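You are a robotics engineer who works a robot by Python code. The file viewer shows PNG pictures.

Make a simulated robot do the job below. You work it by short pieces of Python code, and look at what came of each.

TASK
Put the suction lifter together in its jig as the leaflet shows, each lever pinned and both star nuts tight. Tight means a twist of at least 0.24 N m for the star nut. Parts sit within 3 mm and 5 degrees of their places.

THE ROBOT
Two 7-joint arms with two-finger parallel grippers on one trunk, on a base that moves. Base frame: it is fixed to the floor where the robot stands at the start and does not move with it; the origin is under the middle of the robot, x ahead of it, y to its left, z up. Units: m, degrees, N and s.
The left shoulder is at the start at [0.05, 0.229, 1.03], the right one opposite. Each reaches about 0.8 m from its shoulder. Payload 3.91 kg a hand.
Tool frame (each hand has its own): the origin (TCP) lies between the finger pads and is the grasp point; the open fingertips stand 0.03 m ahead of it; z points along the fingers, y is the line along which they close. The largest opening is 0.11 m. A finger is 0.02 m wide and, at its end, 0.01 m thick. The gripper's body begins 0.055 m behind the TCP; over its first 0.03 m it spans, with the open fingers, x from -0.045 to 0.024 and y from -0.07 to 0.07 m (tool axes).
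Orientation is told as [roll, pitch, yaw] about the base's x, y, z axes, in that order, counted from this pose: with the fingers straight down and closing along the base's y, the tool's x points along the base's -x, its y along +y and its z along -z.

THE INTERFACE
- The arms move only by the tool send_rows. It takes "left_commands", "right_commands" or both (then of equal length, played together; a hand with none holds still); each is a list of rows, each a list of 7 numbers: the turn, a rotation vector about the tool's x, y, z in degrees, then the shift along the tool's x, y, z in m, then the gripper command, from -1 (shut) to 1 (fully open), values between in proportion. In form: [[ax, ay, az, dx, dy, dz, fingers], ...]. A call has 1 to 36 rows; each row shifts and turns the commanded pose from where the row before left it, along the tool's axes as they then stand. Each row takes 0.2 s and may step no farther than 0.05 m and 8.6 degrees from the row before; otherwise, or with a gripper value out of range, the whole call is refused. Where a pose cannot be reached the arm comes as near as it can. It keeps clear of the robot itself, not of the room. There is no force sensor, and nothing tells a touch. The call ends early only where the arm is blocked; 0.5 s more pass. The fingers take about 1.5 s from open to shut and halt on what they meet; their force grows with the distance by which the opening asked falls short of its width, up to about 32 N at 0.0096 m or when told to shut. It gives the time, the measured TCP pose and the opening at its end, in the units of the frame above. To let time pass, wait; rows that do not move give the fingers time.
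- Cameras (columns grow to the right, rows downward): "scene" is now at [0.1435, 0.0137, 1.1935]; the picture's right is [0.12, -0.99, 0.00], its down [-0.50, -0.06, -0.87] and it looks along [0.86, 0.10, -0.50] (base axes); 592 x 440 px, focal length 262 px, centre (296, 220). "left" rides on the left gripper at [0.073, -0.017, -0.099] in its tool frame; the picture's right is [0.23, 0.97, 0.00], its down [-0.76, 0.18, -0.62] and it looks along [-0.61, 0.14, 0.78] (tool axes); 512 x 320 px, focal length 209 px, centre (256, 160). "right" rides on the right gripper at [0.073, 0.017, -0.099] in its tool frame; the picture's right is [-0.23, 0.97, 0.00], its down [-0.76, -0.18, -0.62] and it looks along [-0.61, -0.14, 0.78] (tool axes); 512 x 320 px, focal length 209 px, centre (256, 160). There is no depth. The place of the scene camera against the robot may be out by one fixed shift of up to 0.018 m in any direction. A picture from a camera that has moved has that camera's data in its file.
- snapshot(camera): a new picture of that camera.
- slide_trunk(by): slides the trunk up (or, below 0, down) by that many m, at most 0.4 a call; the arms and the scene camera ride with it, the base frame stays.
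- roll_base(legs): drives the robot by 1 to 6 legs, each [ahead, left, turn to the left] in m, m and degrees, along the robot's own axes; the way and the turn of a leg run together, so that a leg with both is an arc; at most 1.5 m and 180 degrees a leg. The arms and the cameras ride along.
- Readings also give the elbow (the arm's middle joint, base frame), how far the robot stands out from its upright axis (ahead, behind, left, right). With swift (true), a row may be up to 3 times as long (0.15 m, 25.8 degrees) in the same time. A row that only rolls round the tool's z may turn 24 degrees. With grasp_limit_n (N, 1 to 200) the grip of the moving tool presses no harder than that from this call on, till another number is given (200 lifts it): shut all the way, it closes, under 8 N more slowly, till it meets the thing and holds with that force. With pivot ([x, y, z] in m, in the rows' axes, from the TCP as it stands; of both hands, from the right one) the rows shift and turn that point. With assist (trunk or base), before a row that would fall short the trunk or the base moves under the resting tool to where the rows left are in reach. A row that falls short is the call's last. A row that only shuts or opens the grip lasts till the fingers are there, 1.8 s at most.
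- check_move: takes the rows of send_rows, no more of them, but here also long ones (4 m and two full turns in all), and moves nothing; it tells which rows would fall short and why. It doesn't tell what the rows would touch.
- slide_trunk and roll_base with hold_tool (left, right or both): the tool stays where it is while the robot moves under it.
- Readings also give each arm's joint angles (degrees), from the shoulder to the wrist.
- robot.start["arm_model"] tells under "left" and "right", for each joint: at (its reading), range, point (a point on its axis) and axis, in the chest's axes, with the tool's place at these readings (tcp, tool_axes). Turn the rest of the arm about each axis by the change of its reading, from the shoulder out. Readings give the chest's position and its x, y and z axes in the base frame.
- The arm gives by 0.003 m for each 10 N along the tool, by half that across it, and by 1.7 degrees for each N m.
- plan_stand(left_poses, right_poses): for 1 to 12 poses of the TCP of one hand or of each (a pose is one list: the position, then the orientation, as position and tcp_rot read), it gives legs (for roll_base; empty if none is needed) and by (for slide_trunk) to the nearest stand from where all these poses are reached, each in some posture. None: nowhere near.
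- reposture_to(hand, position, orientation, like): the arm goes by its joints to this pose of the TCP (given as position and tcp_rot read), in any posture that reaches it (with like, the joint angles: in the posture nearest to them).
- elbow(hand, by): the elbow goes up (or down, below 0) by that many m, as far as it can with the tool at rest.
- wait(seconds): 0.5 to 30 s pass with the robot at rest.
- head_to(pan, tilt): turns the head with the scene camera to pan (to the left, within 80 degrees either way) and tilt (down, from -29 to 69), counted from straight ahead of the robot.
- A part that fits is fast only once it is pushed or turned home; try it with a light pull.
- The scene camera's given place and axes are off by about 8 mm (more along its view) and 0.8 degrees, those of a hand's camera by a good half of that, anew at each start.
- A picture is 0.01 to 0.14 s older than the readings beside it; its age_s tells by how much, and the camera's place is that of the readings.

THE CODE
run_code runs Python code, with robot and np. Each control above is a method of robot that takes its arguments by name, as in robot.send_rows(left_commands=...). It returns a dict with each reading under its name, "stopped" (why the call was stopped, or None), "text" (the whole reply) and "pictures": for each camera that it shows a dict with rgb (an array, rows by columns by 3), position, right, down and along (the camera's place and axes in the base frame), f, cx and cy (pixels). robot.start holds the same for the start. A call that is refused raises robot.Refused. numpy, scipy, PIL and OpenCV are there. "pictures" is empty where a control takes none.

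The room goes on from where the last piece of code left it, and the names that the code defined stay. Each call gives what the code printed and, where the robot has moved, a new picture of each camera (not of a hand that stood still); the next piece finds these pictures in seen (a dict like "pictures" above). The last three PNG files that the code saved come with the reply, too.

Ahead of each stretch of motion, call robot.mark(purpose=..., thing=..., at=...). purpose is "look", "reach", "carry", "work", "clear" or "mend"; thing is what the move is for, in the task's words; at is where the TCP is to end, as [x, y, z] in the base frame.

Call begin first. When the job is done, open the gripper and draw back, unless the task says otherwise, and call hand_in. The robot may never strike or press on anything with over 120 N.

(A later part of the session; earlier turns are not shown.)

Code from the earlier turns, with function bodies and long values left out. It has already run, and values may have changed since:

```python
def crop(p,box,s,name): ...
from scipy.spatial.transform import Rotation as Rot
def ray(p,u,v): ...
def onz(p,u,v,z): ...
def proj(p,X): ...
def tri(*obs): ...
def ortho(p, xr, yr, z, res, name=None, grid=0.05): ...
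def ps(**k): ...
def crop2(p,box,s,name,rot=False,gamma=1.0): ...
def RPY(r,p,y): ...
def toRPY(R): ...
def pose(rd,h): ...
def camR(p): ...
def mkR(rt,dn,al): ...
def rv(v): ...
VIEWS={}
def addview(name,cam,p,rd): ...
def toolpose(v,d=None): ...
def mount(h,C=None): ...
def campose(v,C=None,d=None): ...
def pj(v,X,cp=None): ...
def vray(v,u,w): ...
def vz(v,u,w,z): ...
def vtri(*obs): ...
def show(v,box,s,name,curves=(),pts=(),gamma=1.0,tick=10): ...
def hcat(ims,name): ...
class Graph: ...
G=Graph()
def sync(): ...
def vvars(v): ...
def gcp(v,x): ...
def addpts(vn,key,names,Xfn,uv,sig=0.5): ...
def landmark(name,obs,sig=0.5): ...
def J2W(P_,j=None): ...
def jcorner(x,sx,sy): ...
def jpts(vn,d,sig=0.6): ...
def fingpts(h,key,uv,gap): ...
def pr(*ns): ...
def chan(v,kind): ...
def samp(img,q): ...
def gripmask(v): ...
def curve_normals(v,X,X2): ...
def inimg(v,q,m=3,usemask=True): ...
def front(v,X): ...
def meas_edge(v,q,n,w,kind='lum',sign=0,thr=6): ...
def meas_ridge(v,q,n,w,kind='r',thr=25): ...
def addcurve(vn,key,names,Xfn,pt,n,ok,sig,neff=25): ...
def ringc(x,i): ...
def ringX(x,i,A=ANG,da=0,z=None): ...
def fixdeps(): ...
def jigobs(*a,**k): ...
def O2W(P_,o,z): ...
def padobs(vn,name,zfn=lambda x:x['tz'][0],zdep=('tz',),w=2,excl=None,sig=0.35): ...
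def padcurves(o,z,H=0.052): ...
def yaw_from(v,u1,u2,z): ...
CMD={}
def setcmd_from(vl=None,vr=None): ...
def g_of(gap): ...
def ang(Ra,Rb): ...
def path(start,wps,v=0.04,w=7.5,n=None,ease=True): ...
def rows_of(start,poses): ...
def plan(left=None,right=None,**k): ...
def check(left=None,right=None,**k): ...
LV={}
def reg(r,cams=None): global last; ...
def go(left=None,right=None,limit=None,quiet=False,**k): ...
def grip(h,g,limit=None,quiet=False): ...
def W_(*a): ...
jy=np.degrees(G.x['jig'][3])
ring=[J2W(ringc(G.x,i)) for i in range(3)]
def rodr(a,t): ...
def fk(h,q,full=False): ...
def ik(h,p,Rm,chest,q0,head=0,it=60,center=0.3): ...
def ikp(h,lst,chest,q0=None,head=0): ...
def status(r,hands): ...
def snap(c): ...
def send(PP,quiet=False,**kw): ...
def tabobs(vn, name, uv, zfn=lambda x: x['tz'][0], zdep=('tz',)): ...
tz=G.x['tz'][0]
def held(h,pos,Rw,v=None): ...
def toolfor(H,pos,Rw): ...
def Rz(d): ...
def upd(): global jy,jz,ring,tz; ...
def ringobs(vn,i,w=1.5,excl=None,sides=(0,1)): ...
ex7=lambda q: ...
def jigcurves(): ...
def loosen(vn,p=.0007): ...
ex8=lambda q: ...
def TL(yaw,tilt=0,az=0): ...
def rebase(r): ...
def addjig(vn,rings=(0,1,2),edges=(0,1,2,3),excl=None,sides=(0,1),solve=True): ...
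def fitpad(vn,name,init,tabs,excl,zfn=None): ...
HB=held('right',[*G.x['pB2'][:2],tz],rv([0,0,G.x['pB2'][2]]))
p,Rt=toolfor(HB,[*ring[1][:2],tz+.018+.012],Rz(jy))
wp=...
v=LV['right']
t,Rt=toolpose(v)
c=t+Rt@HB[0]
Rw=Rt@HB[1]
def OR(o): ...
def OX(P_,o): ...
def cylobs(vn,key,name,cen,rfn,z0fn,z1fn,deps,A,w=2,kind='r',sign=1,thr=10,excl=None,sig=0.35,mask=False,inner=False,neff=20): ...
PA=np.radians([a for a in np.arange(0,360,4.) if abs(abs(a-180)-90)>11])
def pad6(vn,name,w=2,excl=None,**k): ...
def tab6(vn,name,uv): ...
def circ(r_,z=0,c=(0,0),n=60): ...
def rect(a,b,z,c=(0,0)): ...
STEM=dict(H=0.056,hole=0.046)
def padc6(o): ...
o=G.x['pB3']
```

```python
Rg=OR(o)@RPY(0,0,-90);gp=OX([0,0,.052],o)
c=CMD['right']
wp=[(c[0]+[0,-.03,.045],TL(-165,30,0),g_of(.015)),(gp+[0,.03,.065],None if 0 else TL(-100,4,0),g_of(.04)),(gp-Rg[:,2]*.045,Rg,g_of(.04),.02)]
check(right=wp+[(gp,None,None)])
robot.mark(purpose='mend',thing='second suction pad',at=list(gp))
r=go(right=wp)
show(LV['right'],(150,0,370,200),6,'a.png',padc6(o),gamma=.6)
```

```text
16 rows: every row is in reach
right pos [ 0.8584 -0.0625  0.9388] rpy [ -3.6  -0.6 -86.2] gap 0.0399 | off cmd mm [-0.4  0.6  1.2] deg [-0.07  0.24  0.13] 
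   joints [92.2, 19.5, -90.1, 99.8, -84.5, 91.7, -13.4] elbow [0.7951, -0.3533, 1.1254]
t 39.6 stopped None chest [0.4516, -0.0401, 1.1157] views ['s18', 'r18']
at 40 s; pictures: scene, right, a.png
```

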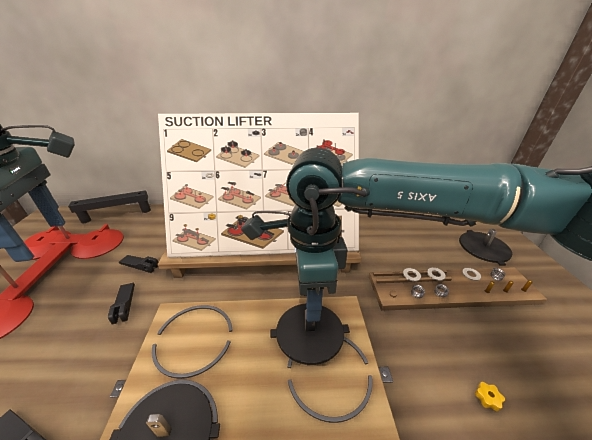

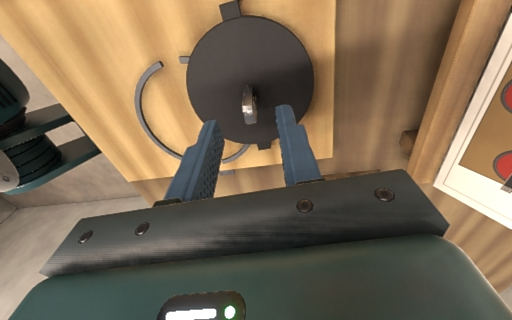

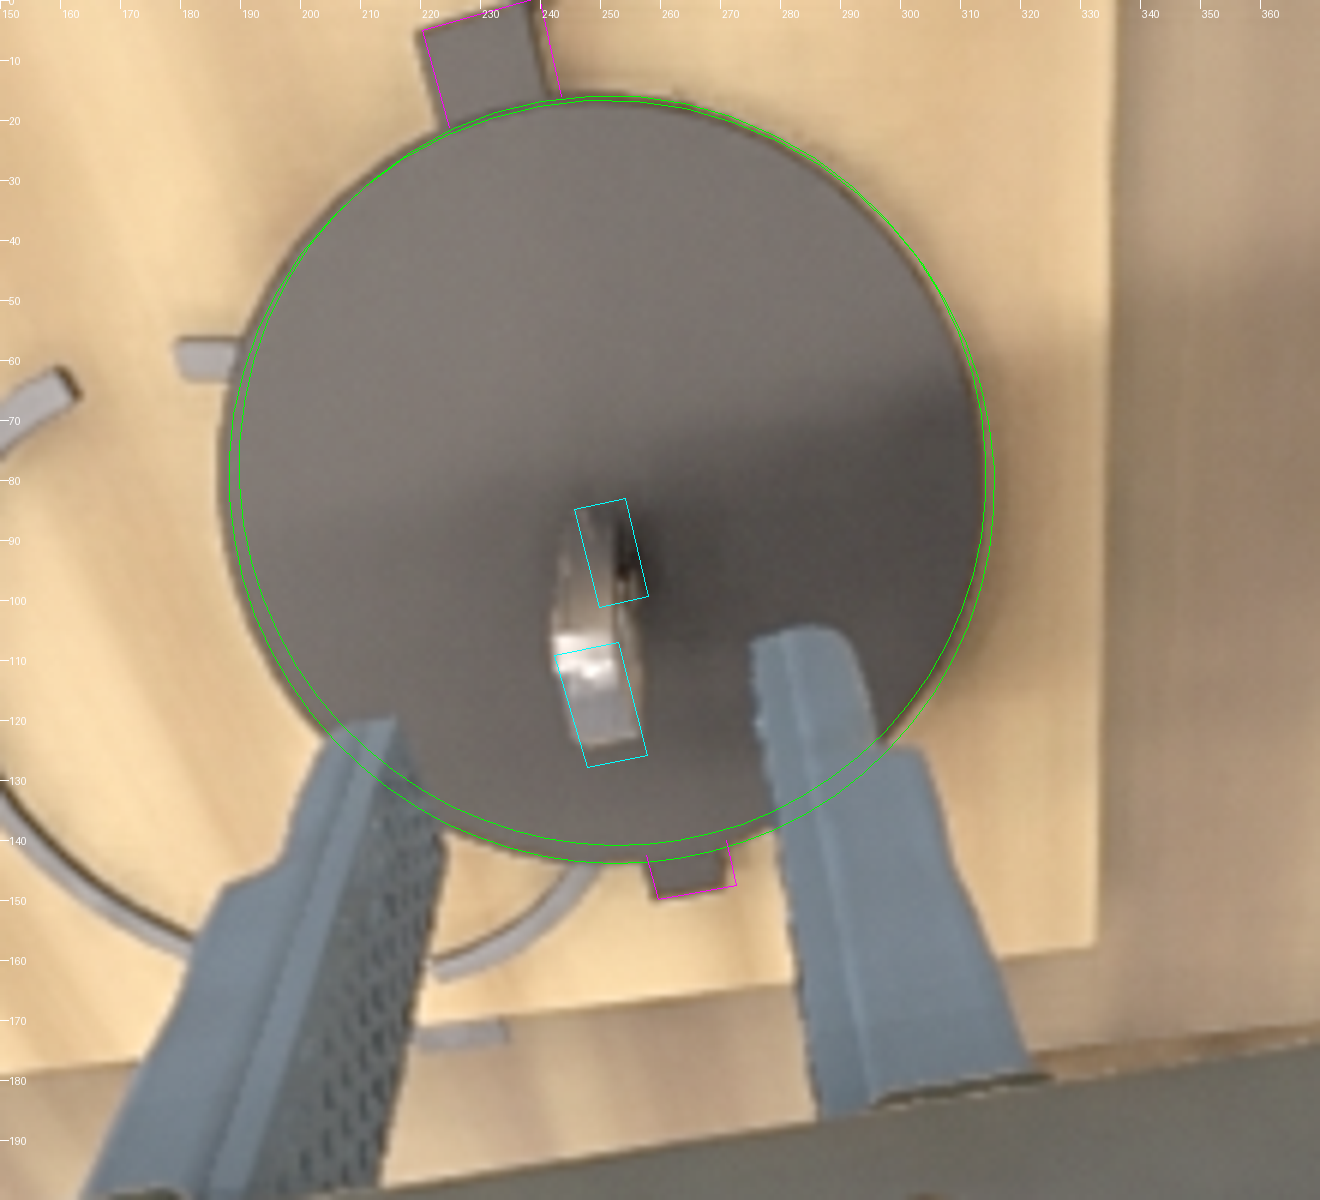

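```python
fing_ex=lambda q:(q[:,1]>100)&((abs(q[:,0]-200)<28)&(q[:,1]>117)|(abs(q[:,0]-297)<26))
addjig('r18',(2,),(0,1,2),lambda q:fing_ex(q)|(np.linalg.norm(q-[250,80],axis=1)<68))
for it in range(2):
    pad6('r18','pB3',w=3 if it==0 else 1.5,excl=lambda q:fing_ex(q)|(np.linalg.norm(q-[189,60],axis=1)<7)|(np.linalg.norm(q-[247,144],axis=1)<7))
    tab6('r18','pB3',[(219.2,5.2),(258.8,150.2),(271.2,147.8)])
    G.solve()
upd();o=G.x['pB3'].copy();print(o[:3],np.degrees(o[3:]));G.report('r18');pr('right','jig','v_r18')
Rg=OR(o)@RPY(0,0,-90);gp=OX([0,0,.048],o)
go(right=[(gp,Rg,g_of(.026))],v=0.025,quiet=True)
r=grip('right',-1)
show(LV['right'],(150,0,370,200),6,'a.png',padc6(o),gamma=.6)
```

```text
[ 0.8526 -0.0644  0.8415] [-1.3315  3.8259  3.4472]
('r18', 'sil20') 34 rms 0.95 med 0.85
('r18', 'sil21') 37 rms 0.29 med 0.07
('r18', 'edge0') 19 rms 0.61 med -0.47
('r18', 'edge1') 15 rms 0.71 med -0.53
('r18', 'edge2') 16 rms 0.47 med 0.10
('r18', 'pB3') 49 rms 0.28 med -0.20
('r18', 'tabpB3') 6 rms 0.60 med -0.40
right [-0.0019  0.0056 -0.0011 -0.01   -0.0047 -0.0035] +- [0.0003 0.0002 0.0006 0.0011 0.0009 0.0008]
jig [0.7813 0.0233 0.8356 0.0502] +- [0.0002 0.0002 0.0006 0.0006]
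v_r18 [ 0.001  -0.0004 -0.0001  0.      0.0018  0.0007] +- [0.0003 0.0003 0.0003 0.001  0.0009 0.0009]
right pos [ 0.8556 -0.0629  0.8906] rpy [ -3.8  -1.2 -86.6] gap 0.0081 | off cmd mm [-0.2  0.4  1.2] deg [-0.11 -0.07 -0.12] 
   joints [87.8, 19.0, -93.7, 99.6, -89.3, 88.0, -12.6] elbow [0.8017, -0.3473, 1.1025]
t 41.9 stopped None chest [0.4515, -0.0401, 1.1157] views ['s20', 'r20']
at 42 s; pictures: scene, right, a.png
```

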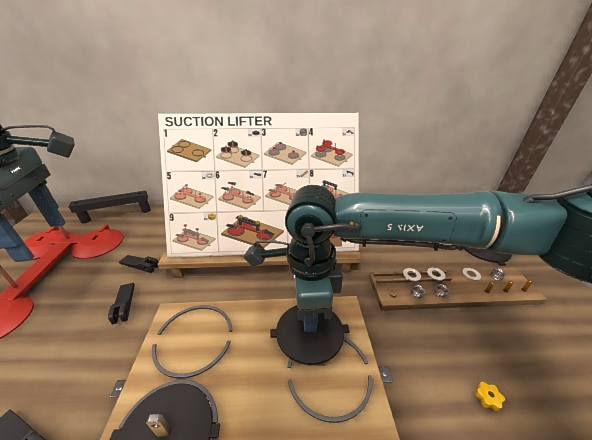

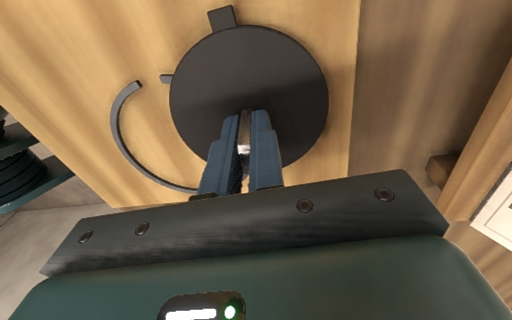

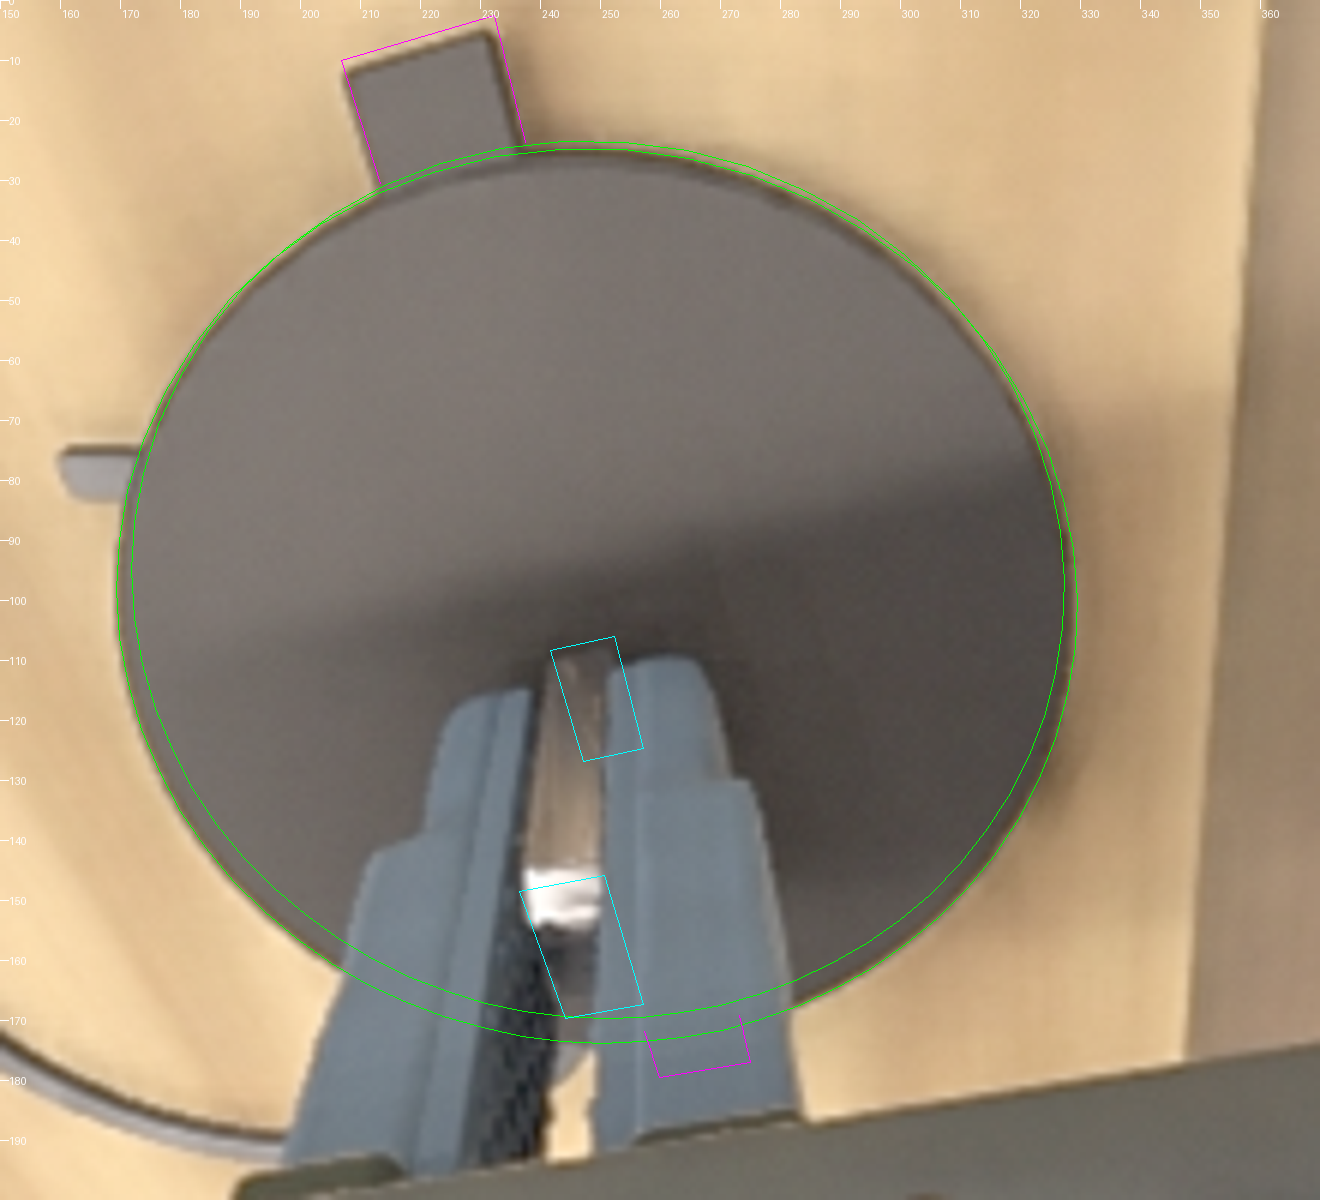

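```python
G.var('pB4',o,[.001,.001,.0007,.01,.01,.02]);loosen('r20',.0006)
exf=lambda q:(q[:,1]>150)&(abs(q[:,0]-245)<44)
addjig('r20',(2,),(0,2),lambda q:(q[:,1]>110)&(abs(q[:,0]-245)<55)|(np.linalg.norm(q-[249,99],axis=1)<84))
for it in range(2):
    pad6('r20','pB4',w=2,excl=lambda q:exf(q)|(np.linalg.norm(q-[171,79],axis=1)<8));tab6('r20','pB4',[(207.2,11.7),(231.6,4.5)]);G.solve(free=['pB4'])
o4=G.x['pB4'];HB=held('right',o4[:3],OR(o4));print(HB[0],np.degrees(Rot.from_matrix(HB[1]@(RPY(0,0,-90))).as_rotvec()))
p,Rt=toolfor(HB,ring[2]+[0,0,.011],Rz(jy));print(p,toRPY(Rt))
c=CMD['right']
robot.mark(purpose='mend',thing='second suction pad',at=list(p-[0,0,.011]))
r=go(right=[(c[0]+[-.002,0,.018],None,None,.012),(p+[.006,.002,.011],Rt,None,.025),(p,None,None,.012)])
v=LV['right'];t,Rt=toolpose(v)
def o6(t,Rt,H):
    Rw=Rt@H[1];z=Rw[:,2];ax=np.cross([0,0,1],z);ax*=np.arcsin(min(1,np.linalg.norm(ax)))/(np.linalg.norm(ax)+1e-12);Q=rv(ax).T@Rw
    return np.r_[t+Rt@H[0],ax[:2],np.arctan2(Q[1,0],Q[0,0])]
show(v,(130,0,380,200),5.5,'a.png',jigcurves()+padc6(o6(t,Rt,HB)),gamma=.7)
```

```text
[-0.0007 -0.0002  0.0484] [ 0.1017  0.1412 -0.1673]
[ 0.7871 -0.0909  0.8954] [  0.1019  -0.1411 -87.2882]
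right pos [ 0.7873 -0.0899  0.8972] rpy [ -0.2  -0.1 -87.2] gap 0.0081 | off cmd mm [0.3 1.  1.8] deg [0.07 0.29 0.07] 
   joints [89.1, 26.7, -94.2, 120.4, -92.8, 86.6, 1.0] elbow [0.7854, -0.3896, 1.1074]
t 44.9 stopped None chest [0.4506, -0.0411, 1.1122] views ['s21', 'r21']
at 45 s; pictures: scene, right, a.png
```

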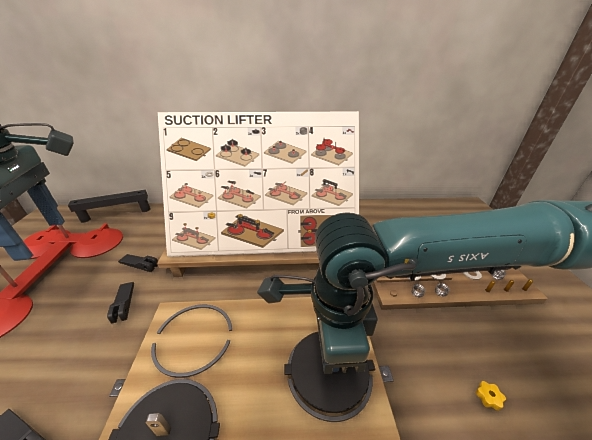

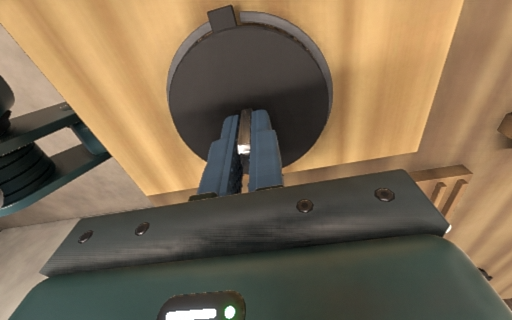

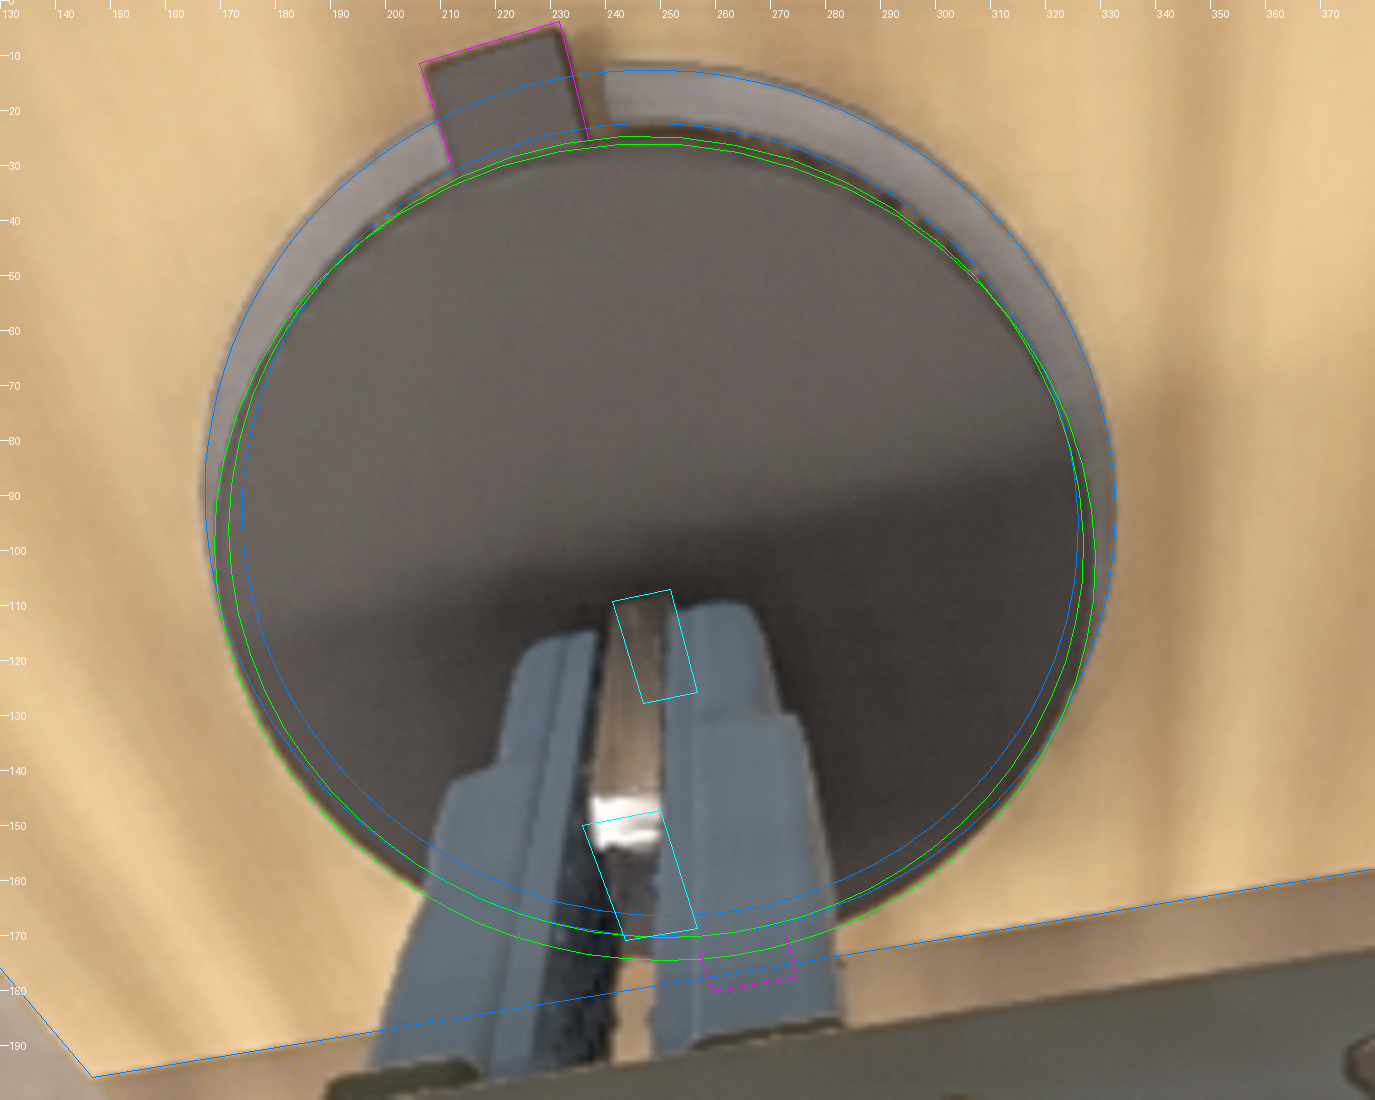

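```python
def corr(h,p,Rt=None,v=None):
    """command that brings the tool from its measured pose to (p,Rt)"""
    t,Rm=toolpose(v or LV[h]);c=(v or LV[h])['cmd']
    return c[0]+np.array(p)-t,(c[1] if Rt is None else Rt@Rm.T@c[1])
exr=lambda q:(np.linalg.norm((q-[249,99.5])/[81,76],axis=1)<1.03)|(abs(q[:,0]-223)<20)&(q[:,1]<40)|(abs(q[:,0]-243)<50)&(q[:,1]>140)
addjig('r21',(2,),(0,1,2),exr,(1,));G.report('r21');pr('right','jig','v_r21')
HB=held('right',o4[:3],OR(o4),VIEWS['r20'])
t,Rt=toolpose(LV['right']);oo=o6(t,Rt,HB);print((oo[:3]-ring[2])*1000,np.degrees(oo[3:]),jy)
p,Rt=toolfor(HB,ring[2]+[0,0,.0015],Rz(jy));p,Rt=corr('right',p,Rt);print(p-CMD['right'][0])
r=go(right=[(p,Rt,None,.006)])
show(LV['right'],(130,0,380,200),5.5,'a.png',gamma=.7)
```

```text
('r21', 'sil21') 33 rms 0.49 med -0.25
('r21', 'edge0') 14 rms 1.00 med -0.25
('r21', 'edge1') 23 rms 0.39 med 0.30
('r21', 'edge2') 12 rms 0.45 med -0.20
right [-0.002   0.0057 -0.0013 -0.0091 -0.0056 -0.0039] +- [0.0003 0.0002 0.0004 0.0009 0.0007 0.0007]
jig [0.7812 0.0233 0.8358 0.0501] +- [0.0002 0.0002 0.0004 0.0006]
v_r21 [ 0.0001 -0.0005 -0.      0.0013 -0.0007 -0.    ] +- [0.0002 0.0003 0.0002 0.001  0.0008 0.0009]
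[ 0.1057  0.4182 12.7544] [0.1906 0.2131 2.9304] 2.869407752264762
[-0.0003 -0.0003 -0.0113]
right pos [ 0.7866 -0.0919  0.8867] rpy [  0.2  -0.1 -87.3] gap 0.0081 | off cmd mm [-0.2 -0.7  2.6] deg [0.22 0.07 0.09] 
   joints [88.1, 26.9, -95.3, 120.6, -94.9, 85.7, 1.3] elbow [0.7883, -0.3919, 1.1014]
t 45.9 stopped None chest [0.4502, -0.0412, 1.1124] views ['s22', 'r22']
at 46 s; pictures: scene, right, a.png
```

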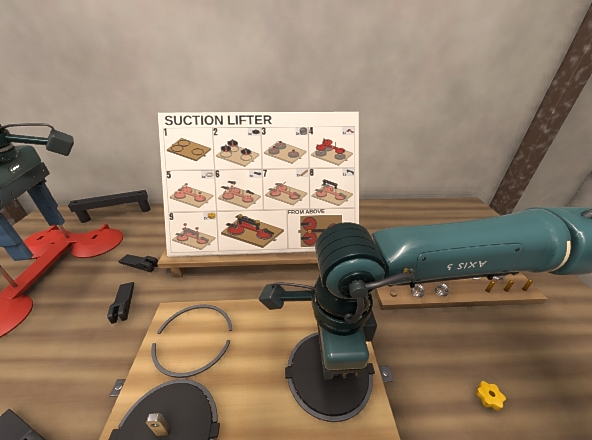

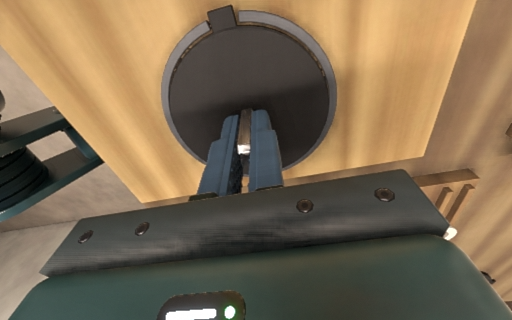

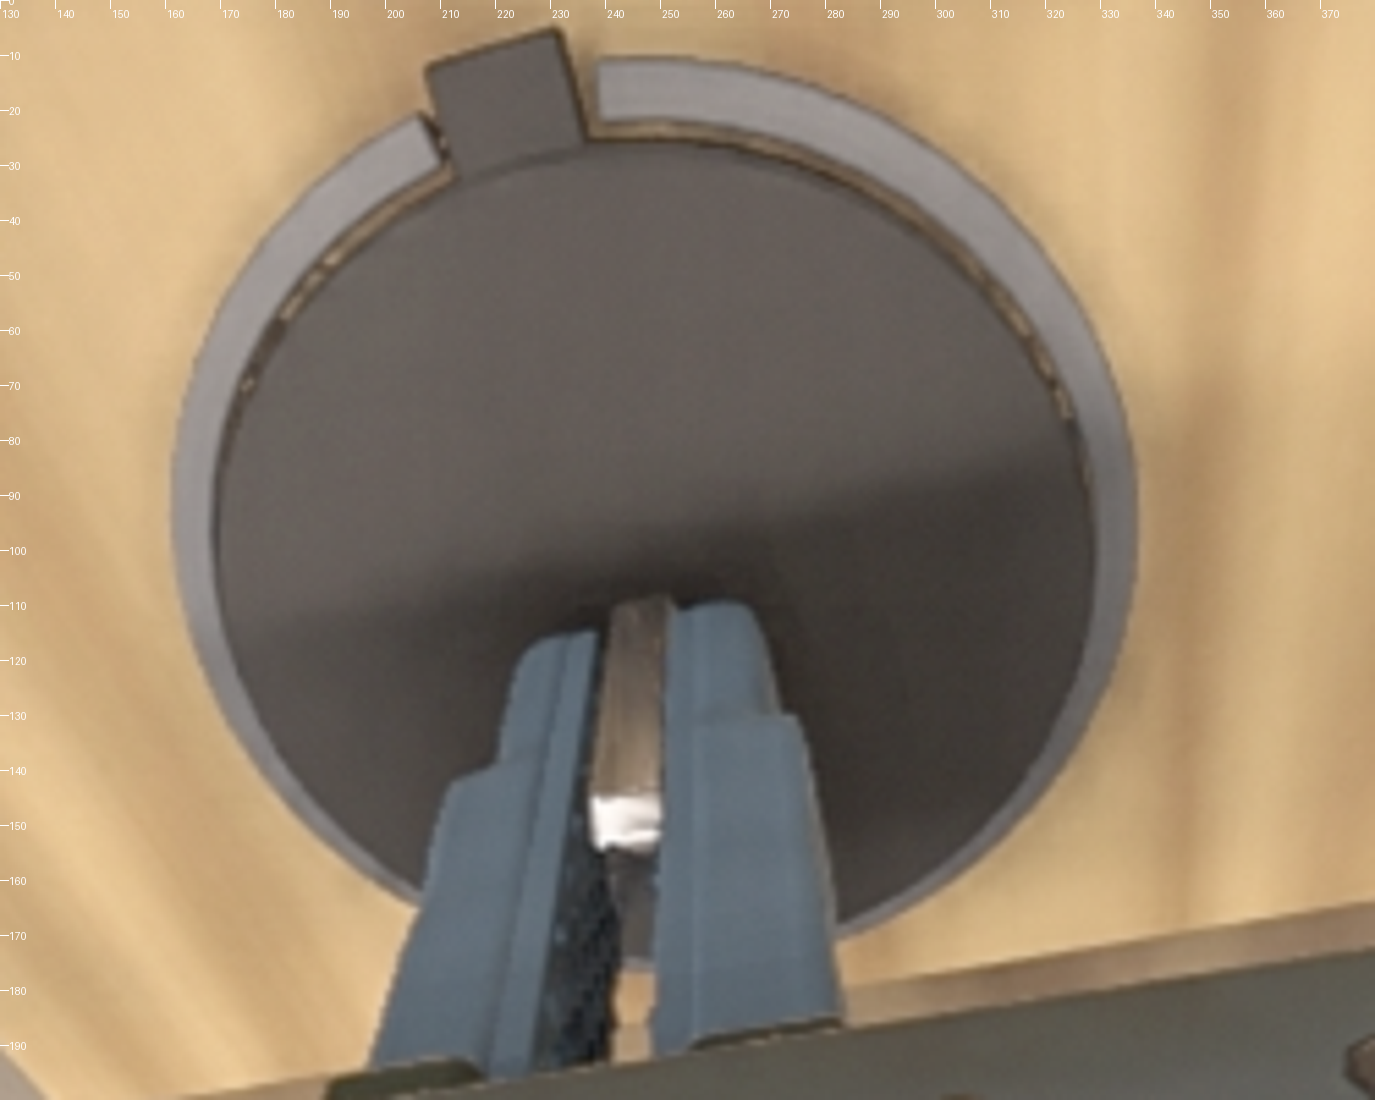

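```python
addjig('r22',(2,),(0,1,2),exr,(1,));pr('v_r22')
t,Rt=toolpose(LV['right']);oo=o6(t,Rt,HB);print(t,(oo[:3]-ring[2])*1000,np.degrees(oo[3:]),jy)
```

```text
v_r22 [ 0.0001  0.0004 -0.      0.0009 -0.0026  0.0005] +- [0.0002 0.0002 0.0002 0.001  0.0007 0.0009]
[ 0.7867 -0.0915  0.8867] [-0.0713 -0.6386  2.3884] [ 0.1325 -0.3291  2.9182] 2.8605187691934746
at 46 s; pictures: none, as the robot has not moved
```

```python
c=CMD['right'];p=c[0]+[0,.0004,-.0012]
send({'right':[(p,c[1],-1.),(p,c[1],-1.)]},quiet=True)
robot.mark(purpose='clear',thing='second suction pad',at=list(p+[0,0,.05]))
grip('right',g_of(.03),quiet=True)
tabobs('r14','pC',[(471.5,116.3),(492.3,114.6),(474,261.3),(492.7,262)]);G.solve();upd()
pC=G.x['pC'].copy();yC=np.degrees(pC[2])+90-180;print(pC,yC)
RC=TL(yC,26,yC+180);gC=W_(pC[0],pC[1],tz+.035)-RC[:,2]*.012
c=CMD['right']
wp=[(c[0]+[0,0,.05],None,g_of(.04),.03),(W_(.9,-.27,.98),TL(-125,12,0),None),(gC-RC[:,2]*.085+[-.01,.02,0],RC,None),(gC-RC[:,2]*.058,RC,g_of(.04),.025)]
check(right=wp+[(gC,None,None)])
robot.mark(purpose='reach',thing='third suction pad',at=list(gC))
r=go(right=wp)
show(LV['right'],(150,0,370,200),6,'a.png',padcurves(G.x['pC'],tz),gamma=.6)
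```

```text
[ 1.1088 -0.5347 -1.5166] -176.89519352963435
21 rows: every row is in reach
right pos [ 1.0779 -0.5371  0.9184] rpy [  -0.1   25.8 -176.9] gap 0.0401 | off cmd mm [-0.2 -0.7  1.4] deg [0.1  0.21 0.09] 
   joints [84.0, 54.8, -84.0, 52.8, -90.7, 63.1, -5.9] elbow [0.696, -0.5105, 1.0972]
t 51.4 stopped None chest [0.4505, -0.0403, 1.1148] views ['s25', 'r25']
at 51 s; pictures: scene, right, a.png
```

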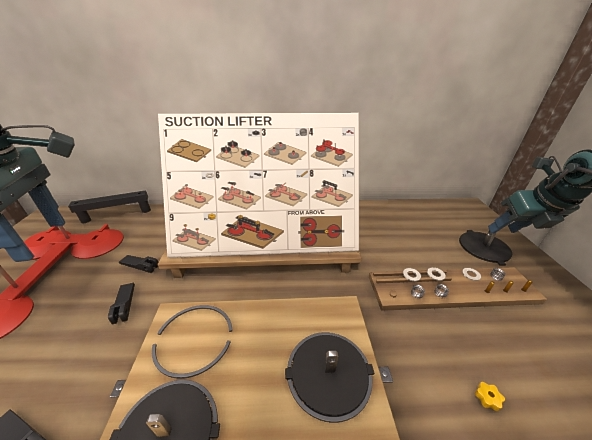

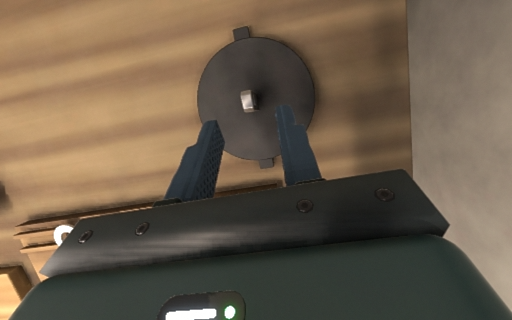

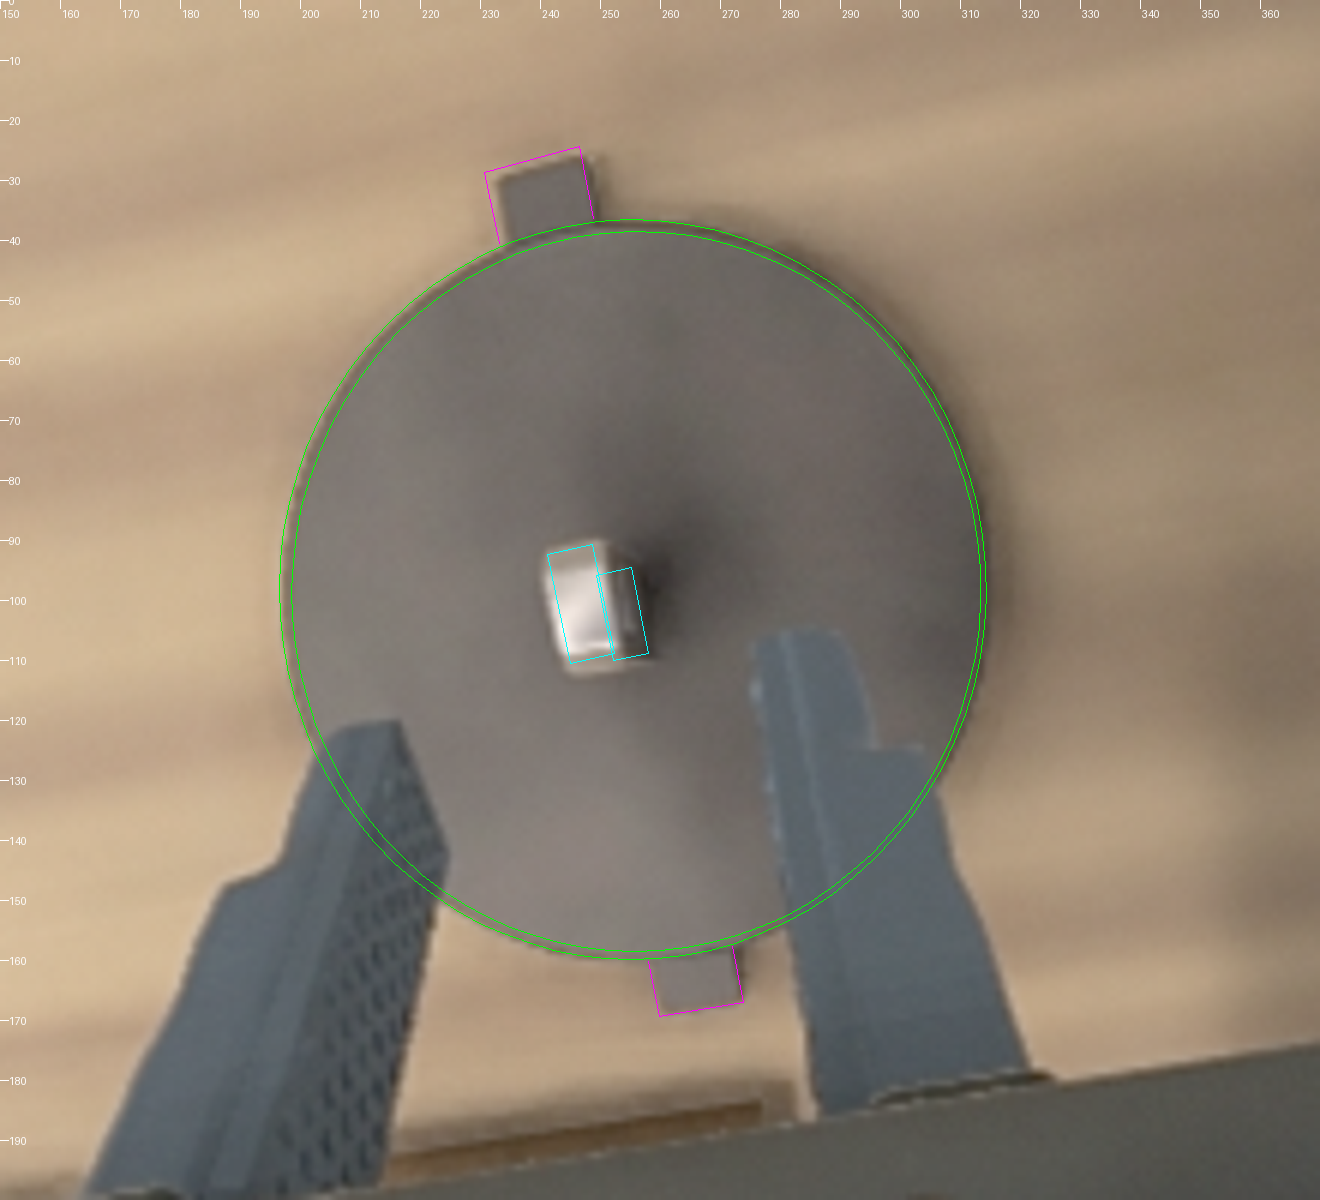

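```python
CMD['right'][0]=CMD['right'][0]+[0,0,.0012]
loosen('r25',.0006)
for it in range(2):
    padobs('r25','pC',w=2,excl=lambda q:(q[:,1]>118)&((q[:,0]<226)|(q[:,0]>276)))
    tabobs('r25','pC',[(232.3,29.5),(248.2,25.6),(259.7,169),(274,166.7)]);G.solve()
upd();pC=G.x['pC'].copy();yC=np.degrees(pC[2])+90-180;print(pC,yC,tz)
RC=TL(yC,26,yC+180);gC=W_(pC[0],pC[1],tz+.034)-RC[:,2]*.012
go(right=[(gC,RC,g_of(.026))],v=0.025,quiet=True)
r=grip('right',-1);vg=LV['right']
robot.mark(purpose='carry',thing='third suction pad',at=list(ring[1]+[0,0,.045]))
c=CMD['right']
r=go(right=[(c[0]+[-.003,0,.04],None,None,.02),(c[0]+[-.03,.02,.075],None,None,.025)])
hcat([show(vg,(170,20,345,200),4,None,padcurves(G.x['pC'],tz),gamma=.6),show(LV['right'],(170,20,345,200),4,None,gamma=.6)],'a.png')
```

```text
[ 1.1086 -0.535  -1.5213] -177.1650910123928 0.8191166874090948
right pos [ 1.1036 -0.5351  0.8632] rpy [  -0.1   25.7 -177.1] gap 0.0077 | off cmd mm [ 0.3  0.2 -0.7] deg [0.1  0.26 0.13] 
   joints [78.6, 45.3, -82.8, 36.9, -88.1, 57.9, -13.6] elbow [0.7306, -0.4754, 1.074]
t 53.7 stopped None chest [0.4505, -0.0403, 1.1148] views ['s27', 'r27']
right pos [ 1.0727 -0.5145  0.9387] rpy [  -0.    25.8 -177.1] gap 0.0077 | off cmd mm [-0.6  0.7 -0.3] deg [0.03 0.18 0.08] 
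   joints [86.1, 56.5, -84.2, 59.8, -93.4, 65.4, 0.4] elbow [0.6885, -0.5169, 1.1029]
t 55.4 stopped None chest [0.4507, -0.0404, 1.1148] views ['s28', 'r28']
at 55 s; pictures: scene, right, a.png
```

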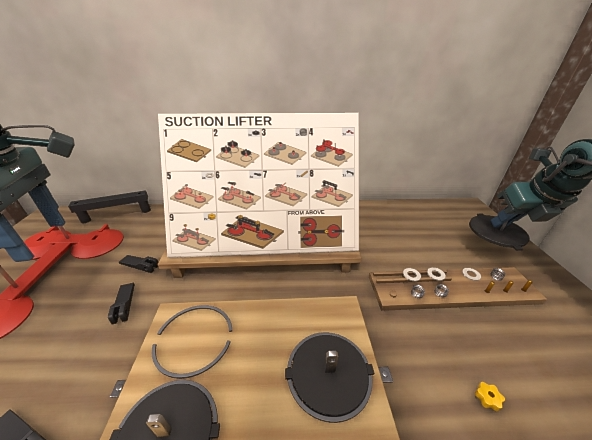

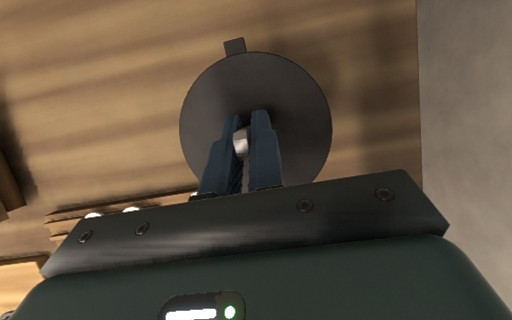

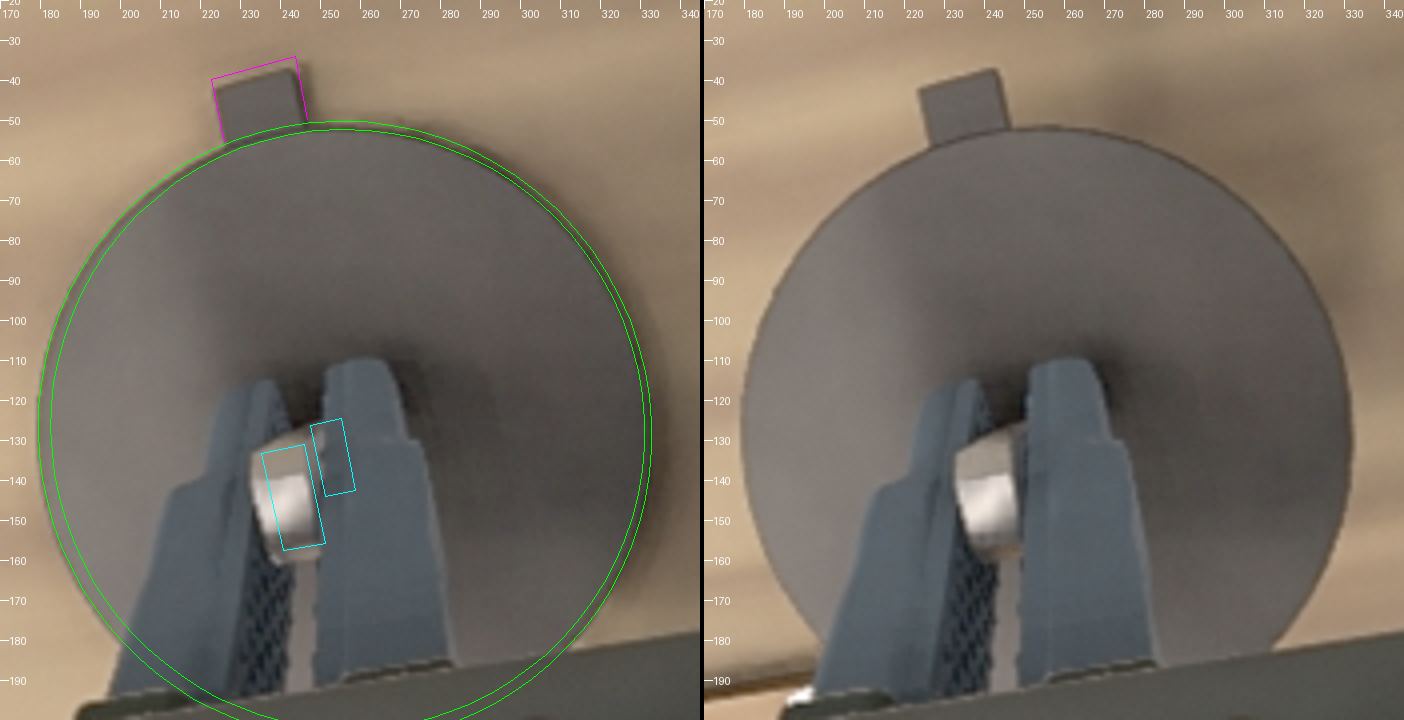

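```python
fitpad(vg['name'],'pC2',pC,[(223.7,42),(243.6,36.7)],lambda q:q[:,1]>172)
HC=held('right',[*G.x['pC2'][:2],tz],rv([0,0,G.x['pC2'][2]]),vg);print(HC[0])
p,Rt=toolfor(HC,[*ring[1][:2],tz+.018+.011],Rz(jy));print(p,toRPY(Rt))
wp=[(W_(.89,-.32,.97),TL(-140,26,40),None),(W_(.855,-.03,.97),TL(-97,26,83),None),(p+[0,-.012,.035],Rt,None),(p,None,None,.015)]
check(right=wp,v=.032)
r=go(right=wp,v=.032,w=6)
v=LV['right'];t,Rt=toolpose(v)
show(v,(130,0,380,220),5.5,'a.png',jigcurves()+padc6(o6(t,Rt,HC)),gamma=.7)
```

```text
pC2 [ 1.1082 -0.5345 -1.5196] -87.06900520639714
[-0.0151 -0.0003  0.0417]
[0.8434 0.1324 0.8922] [ -0.1251  25.7473 -87.1773]
27 rows: every row is in reach
right pos [0.8434 0.1324 0.8925] rpy [ -0.4  25.8 -87.3] gap 0.0077 | off cmd mm [-0.  -0.   0.3] deg [ 0.05  0.26 -0.01] 
   joints [85.4, -0.1, -92.4, 86.2, -91.0, 61.8, -7.2] elbow [0.8092, -0.2487, 1.0818]
t 61.0 stopped None chest [0.4507, -0.0394, 1.1046] views ['s29', 'r29']
at 61 s; pictures: scene, right, a.png
```

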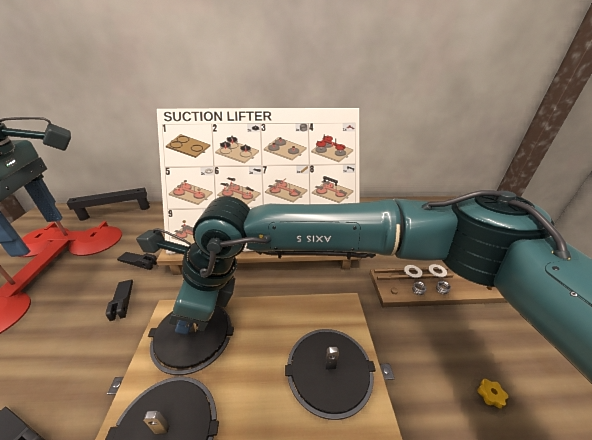

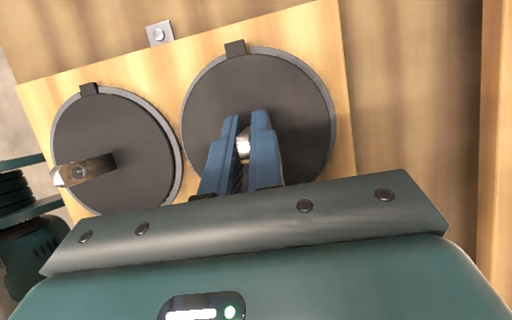

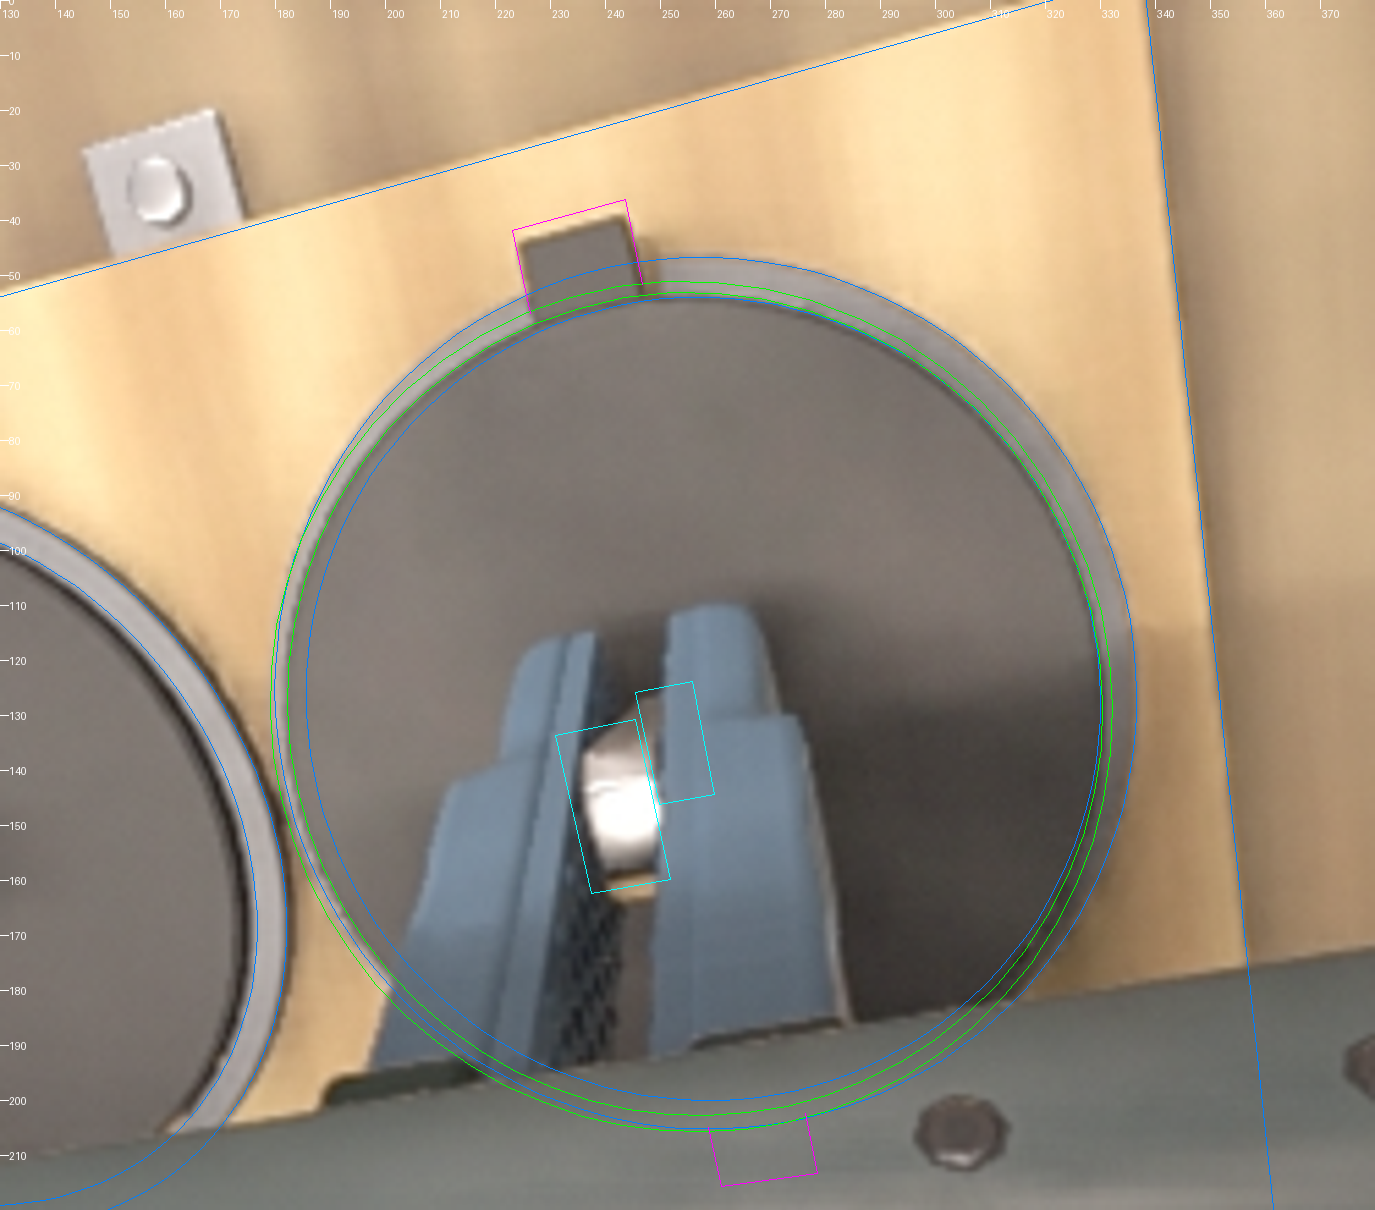

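```python
exr=lambda q:(np.linalg.norm((q-[256,128])/[75,75],axis=1)<1.02)|(abs(q[:,0]-235)<17)&(q[:,1]<60)&(q[:,1]>34)|(q[:,0]<135)&(q[:,1]>140)
addjig('r29',(0,1),(2,3),exr,(1,));pr('v_r29')
o=o6(*toolpose(v),HC);print('expected',(o[:3]-ring[1])*1000,np.degrees(o[3:]))
G.var('pC3',o+[0,0,-.005,0,0,0],[.003,.003,.005,.03,.03,.03])
for it in range(3):
    pad6('r29','pC3',w=2.5 if it==0 else 1.5,kind='lum',thr=5,excl=lambda q:(q[:,1]>172)|(q[:,0]>315)&(q[:,1]>112));tab6('r29','pC3',[(224.2,44),(243.6,39)]);G.solve(free=['pC3'])
o=G.x['pC3'];print('now',(o[:3]-ring[1])*1000,np.degrees(o[3:]),G.sd['pC3']);G.report('pC3')
hcat([show(v,(170,30,345,200),4.5,None,padc6(o),gamma=.6),show('s29',(140,290,245,385),7,None,padc6(o),gamma=.6)],'a.png')
show('s29',(140,290,245,385),10,'b.png',gamma=.6)
```

```text
v_r29 [ 0.0003 -0.0001 -0.0003 -0.0004  0.0004 -0.0002] +- [0.0002 0.0003 0.0002 0.0011 0.0009 0.0007]
expected [ 0.0297 -0.1492 12.2932] [0.0241 0.2812 2.8217]
now [-0.0494 -0.7983  8.4849] [1.3724 0.1891 3.0865] [0.0002 0.0003 0.0008 0.0168 0.0247 0.0068]
('r29', 'pC3') 43 rms 0.23 med 0.01
('r29', 'tabpC3') 4 rms 0.48 med 0.21
at 61 s; pictures: a.png, b.png
```

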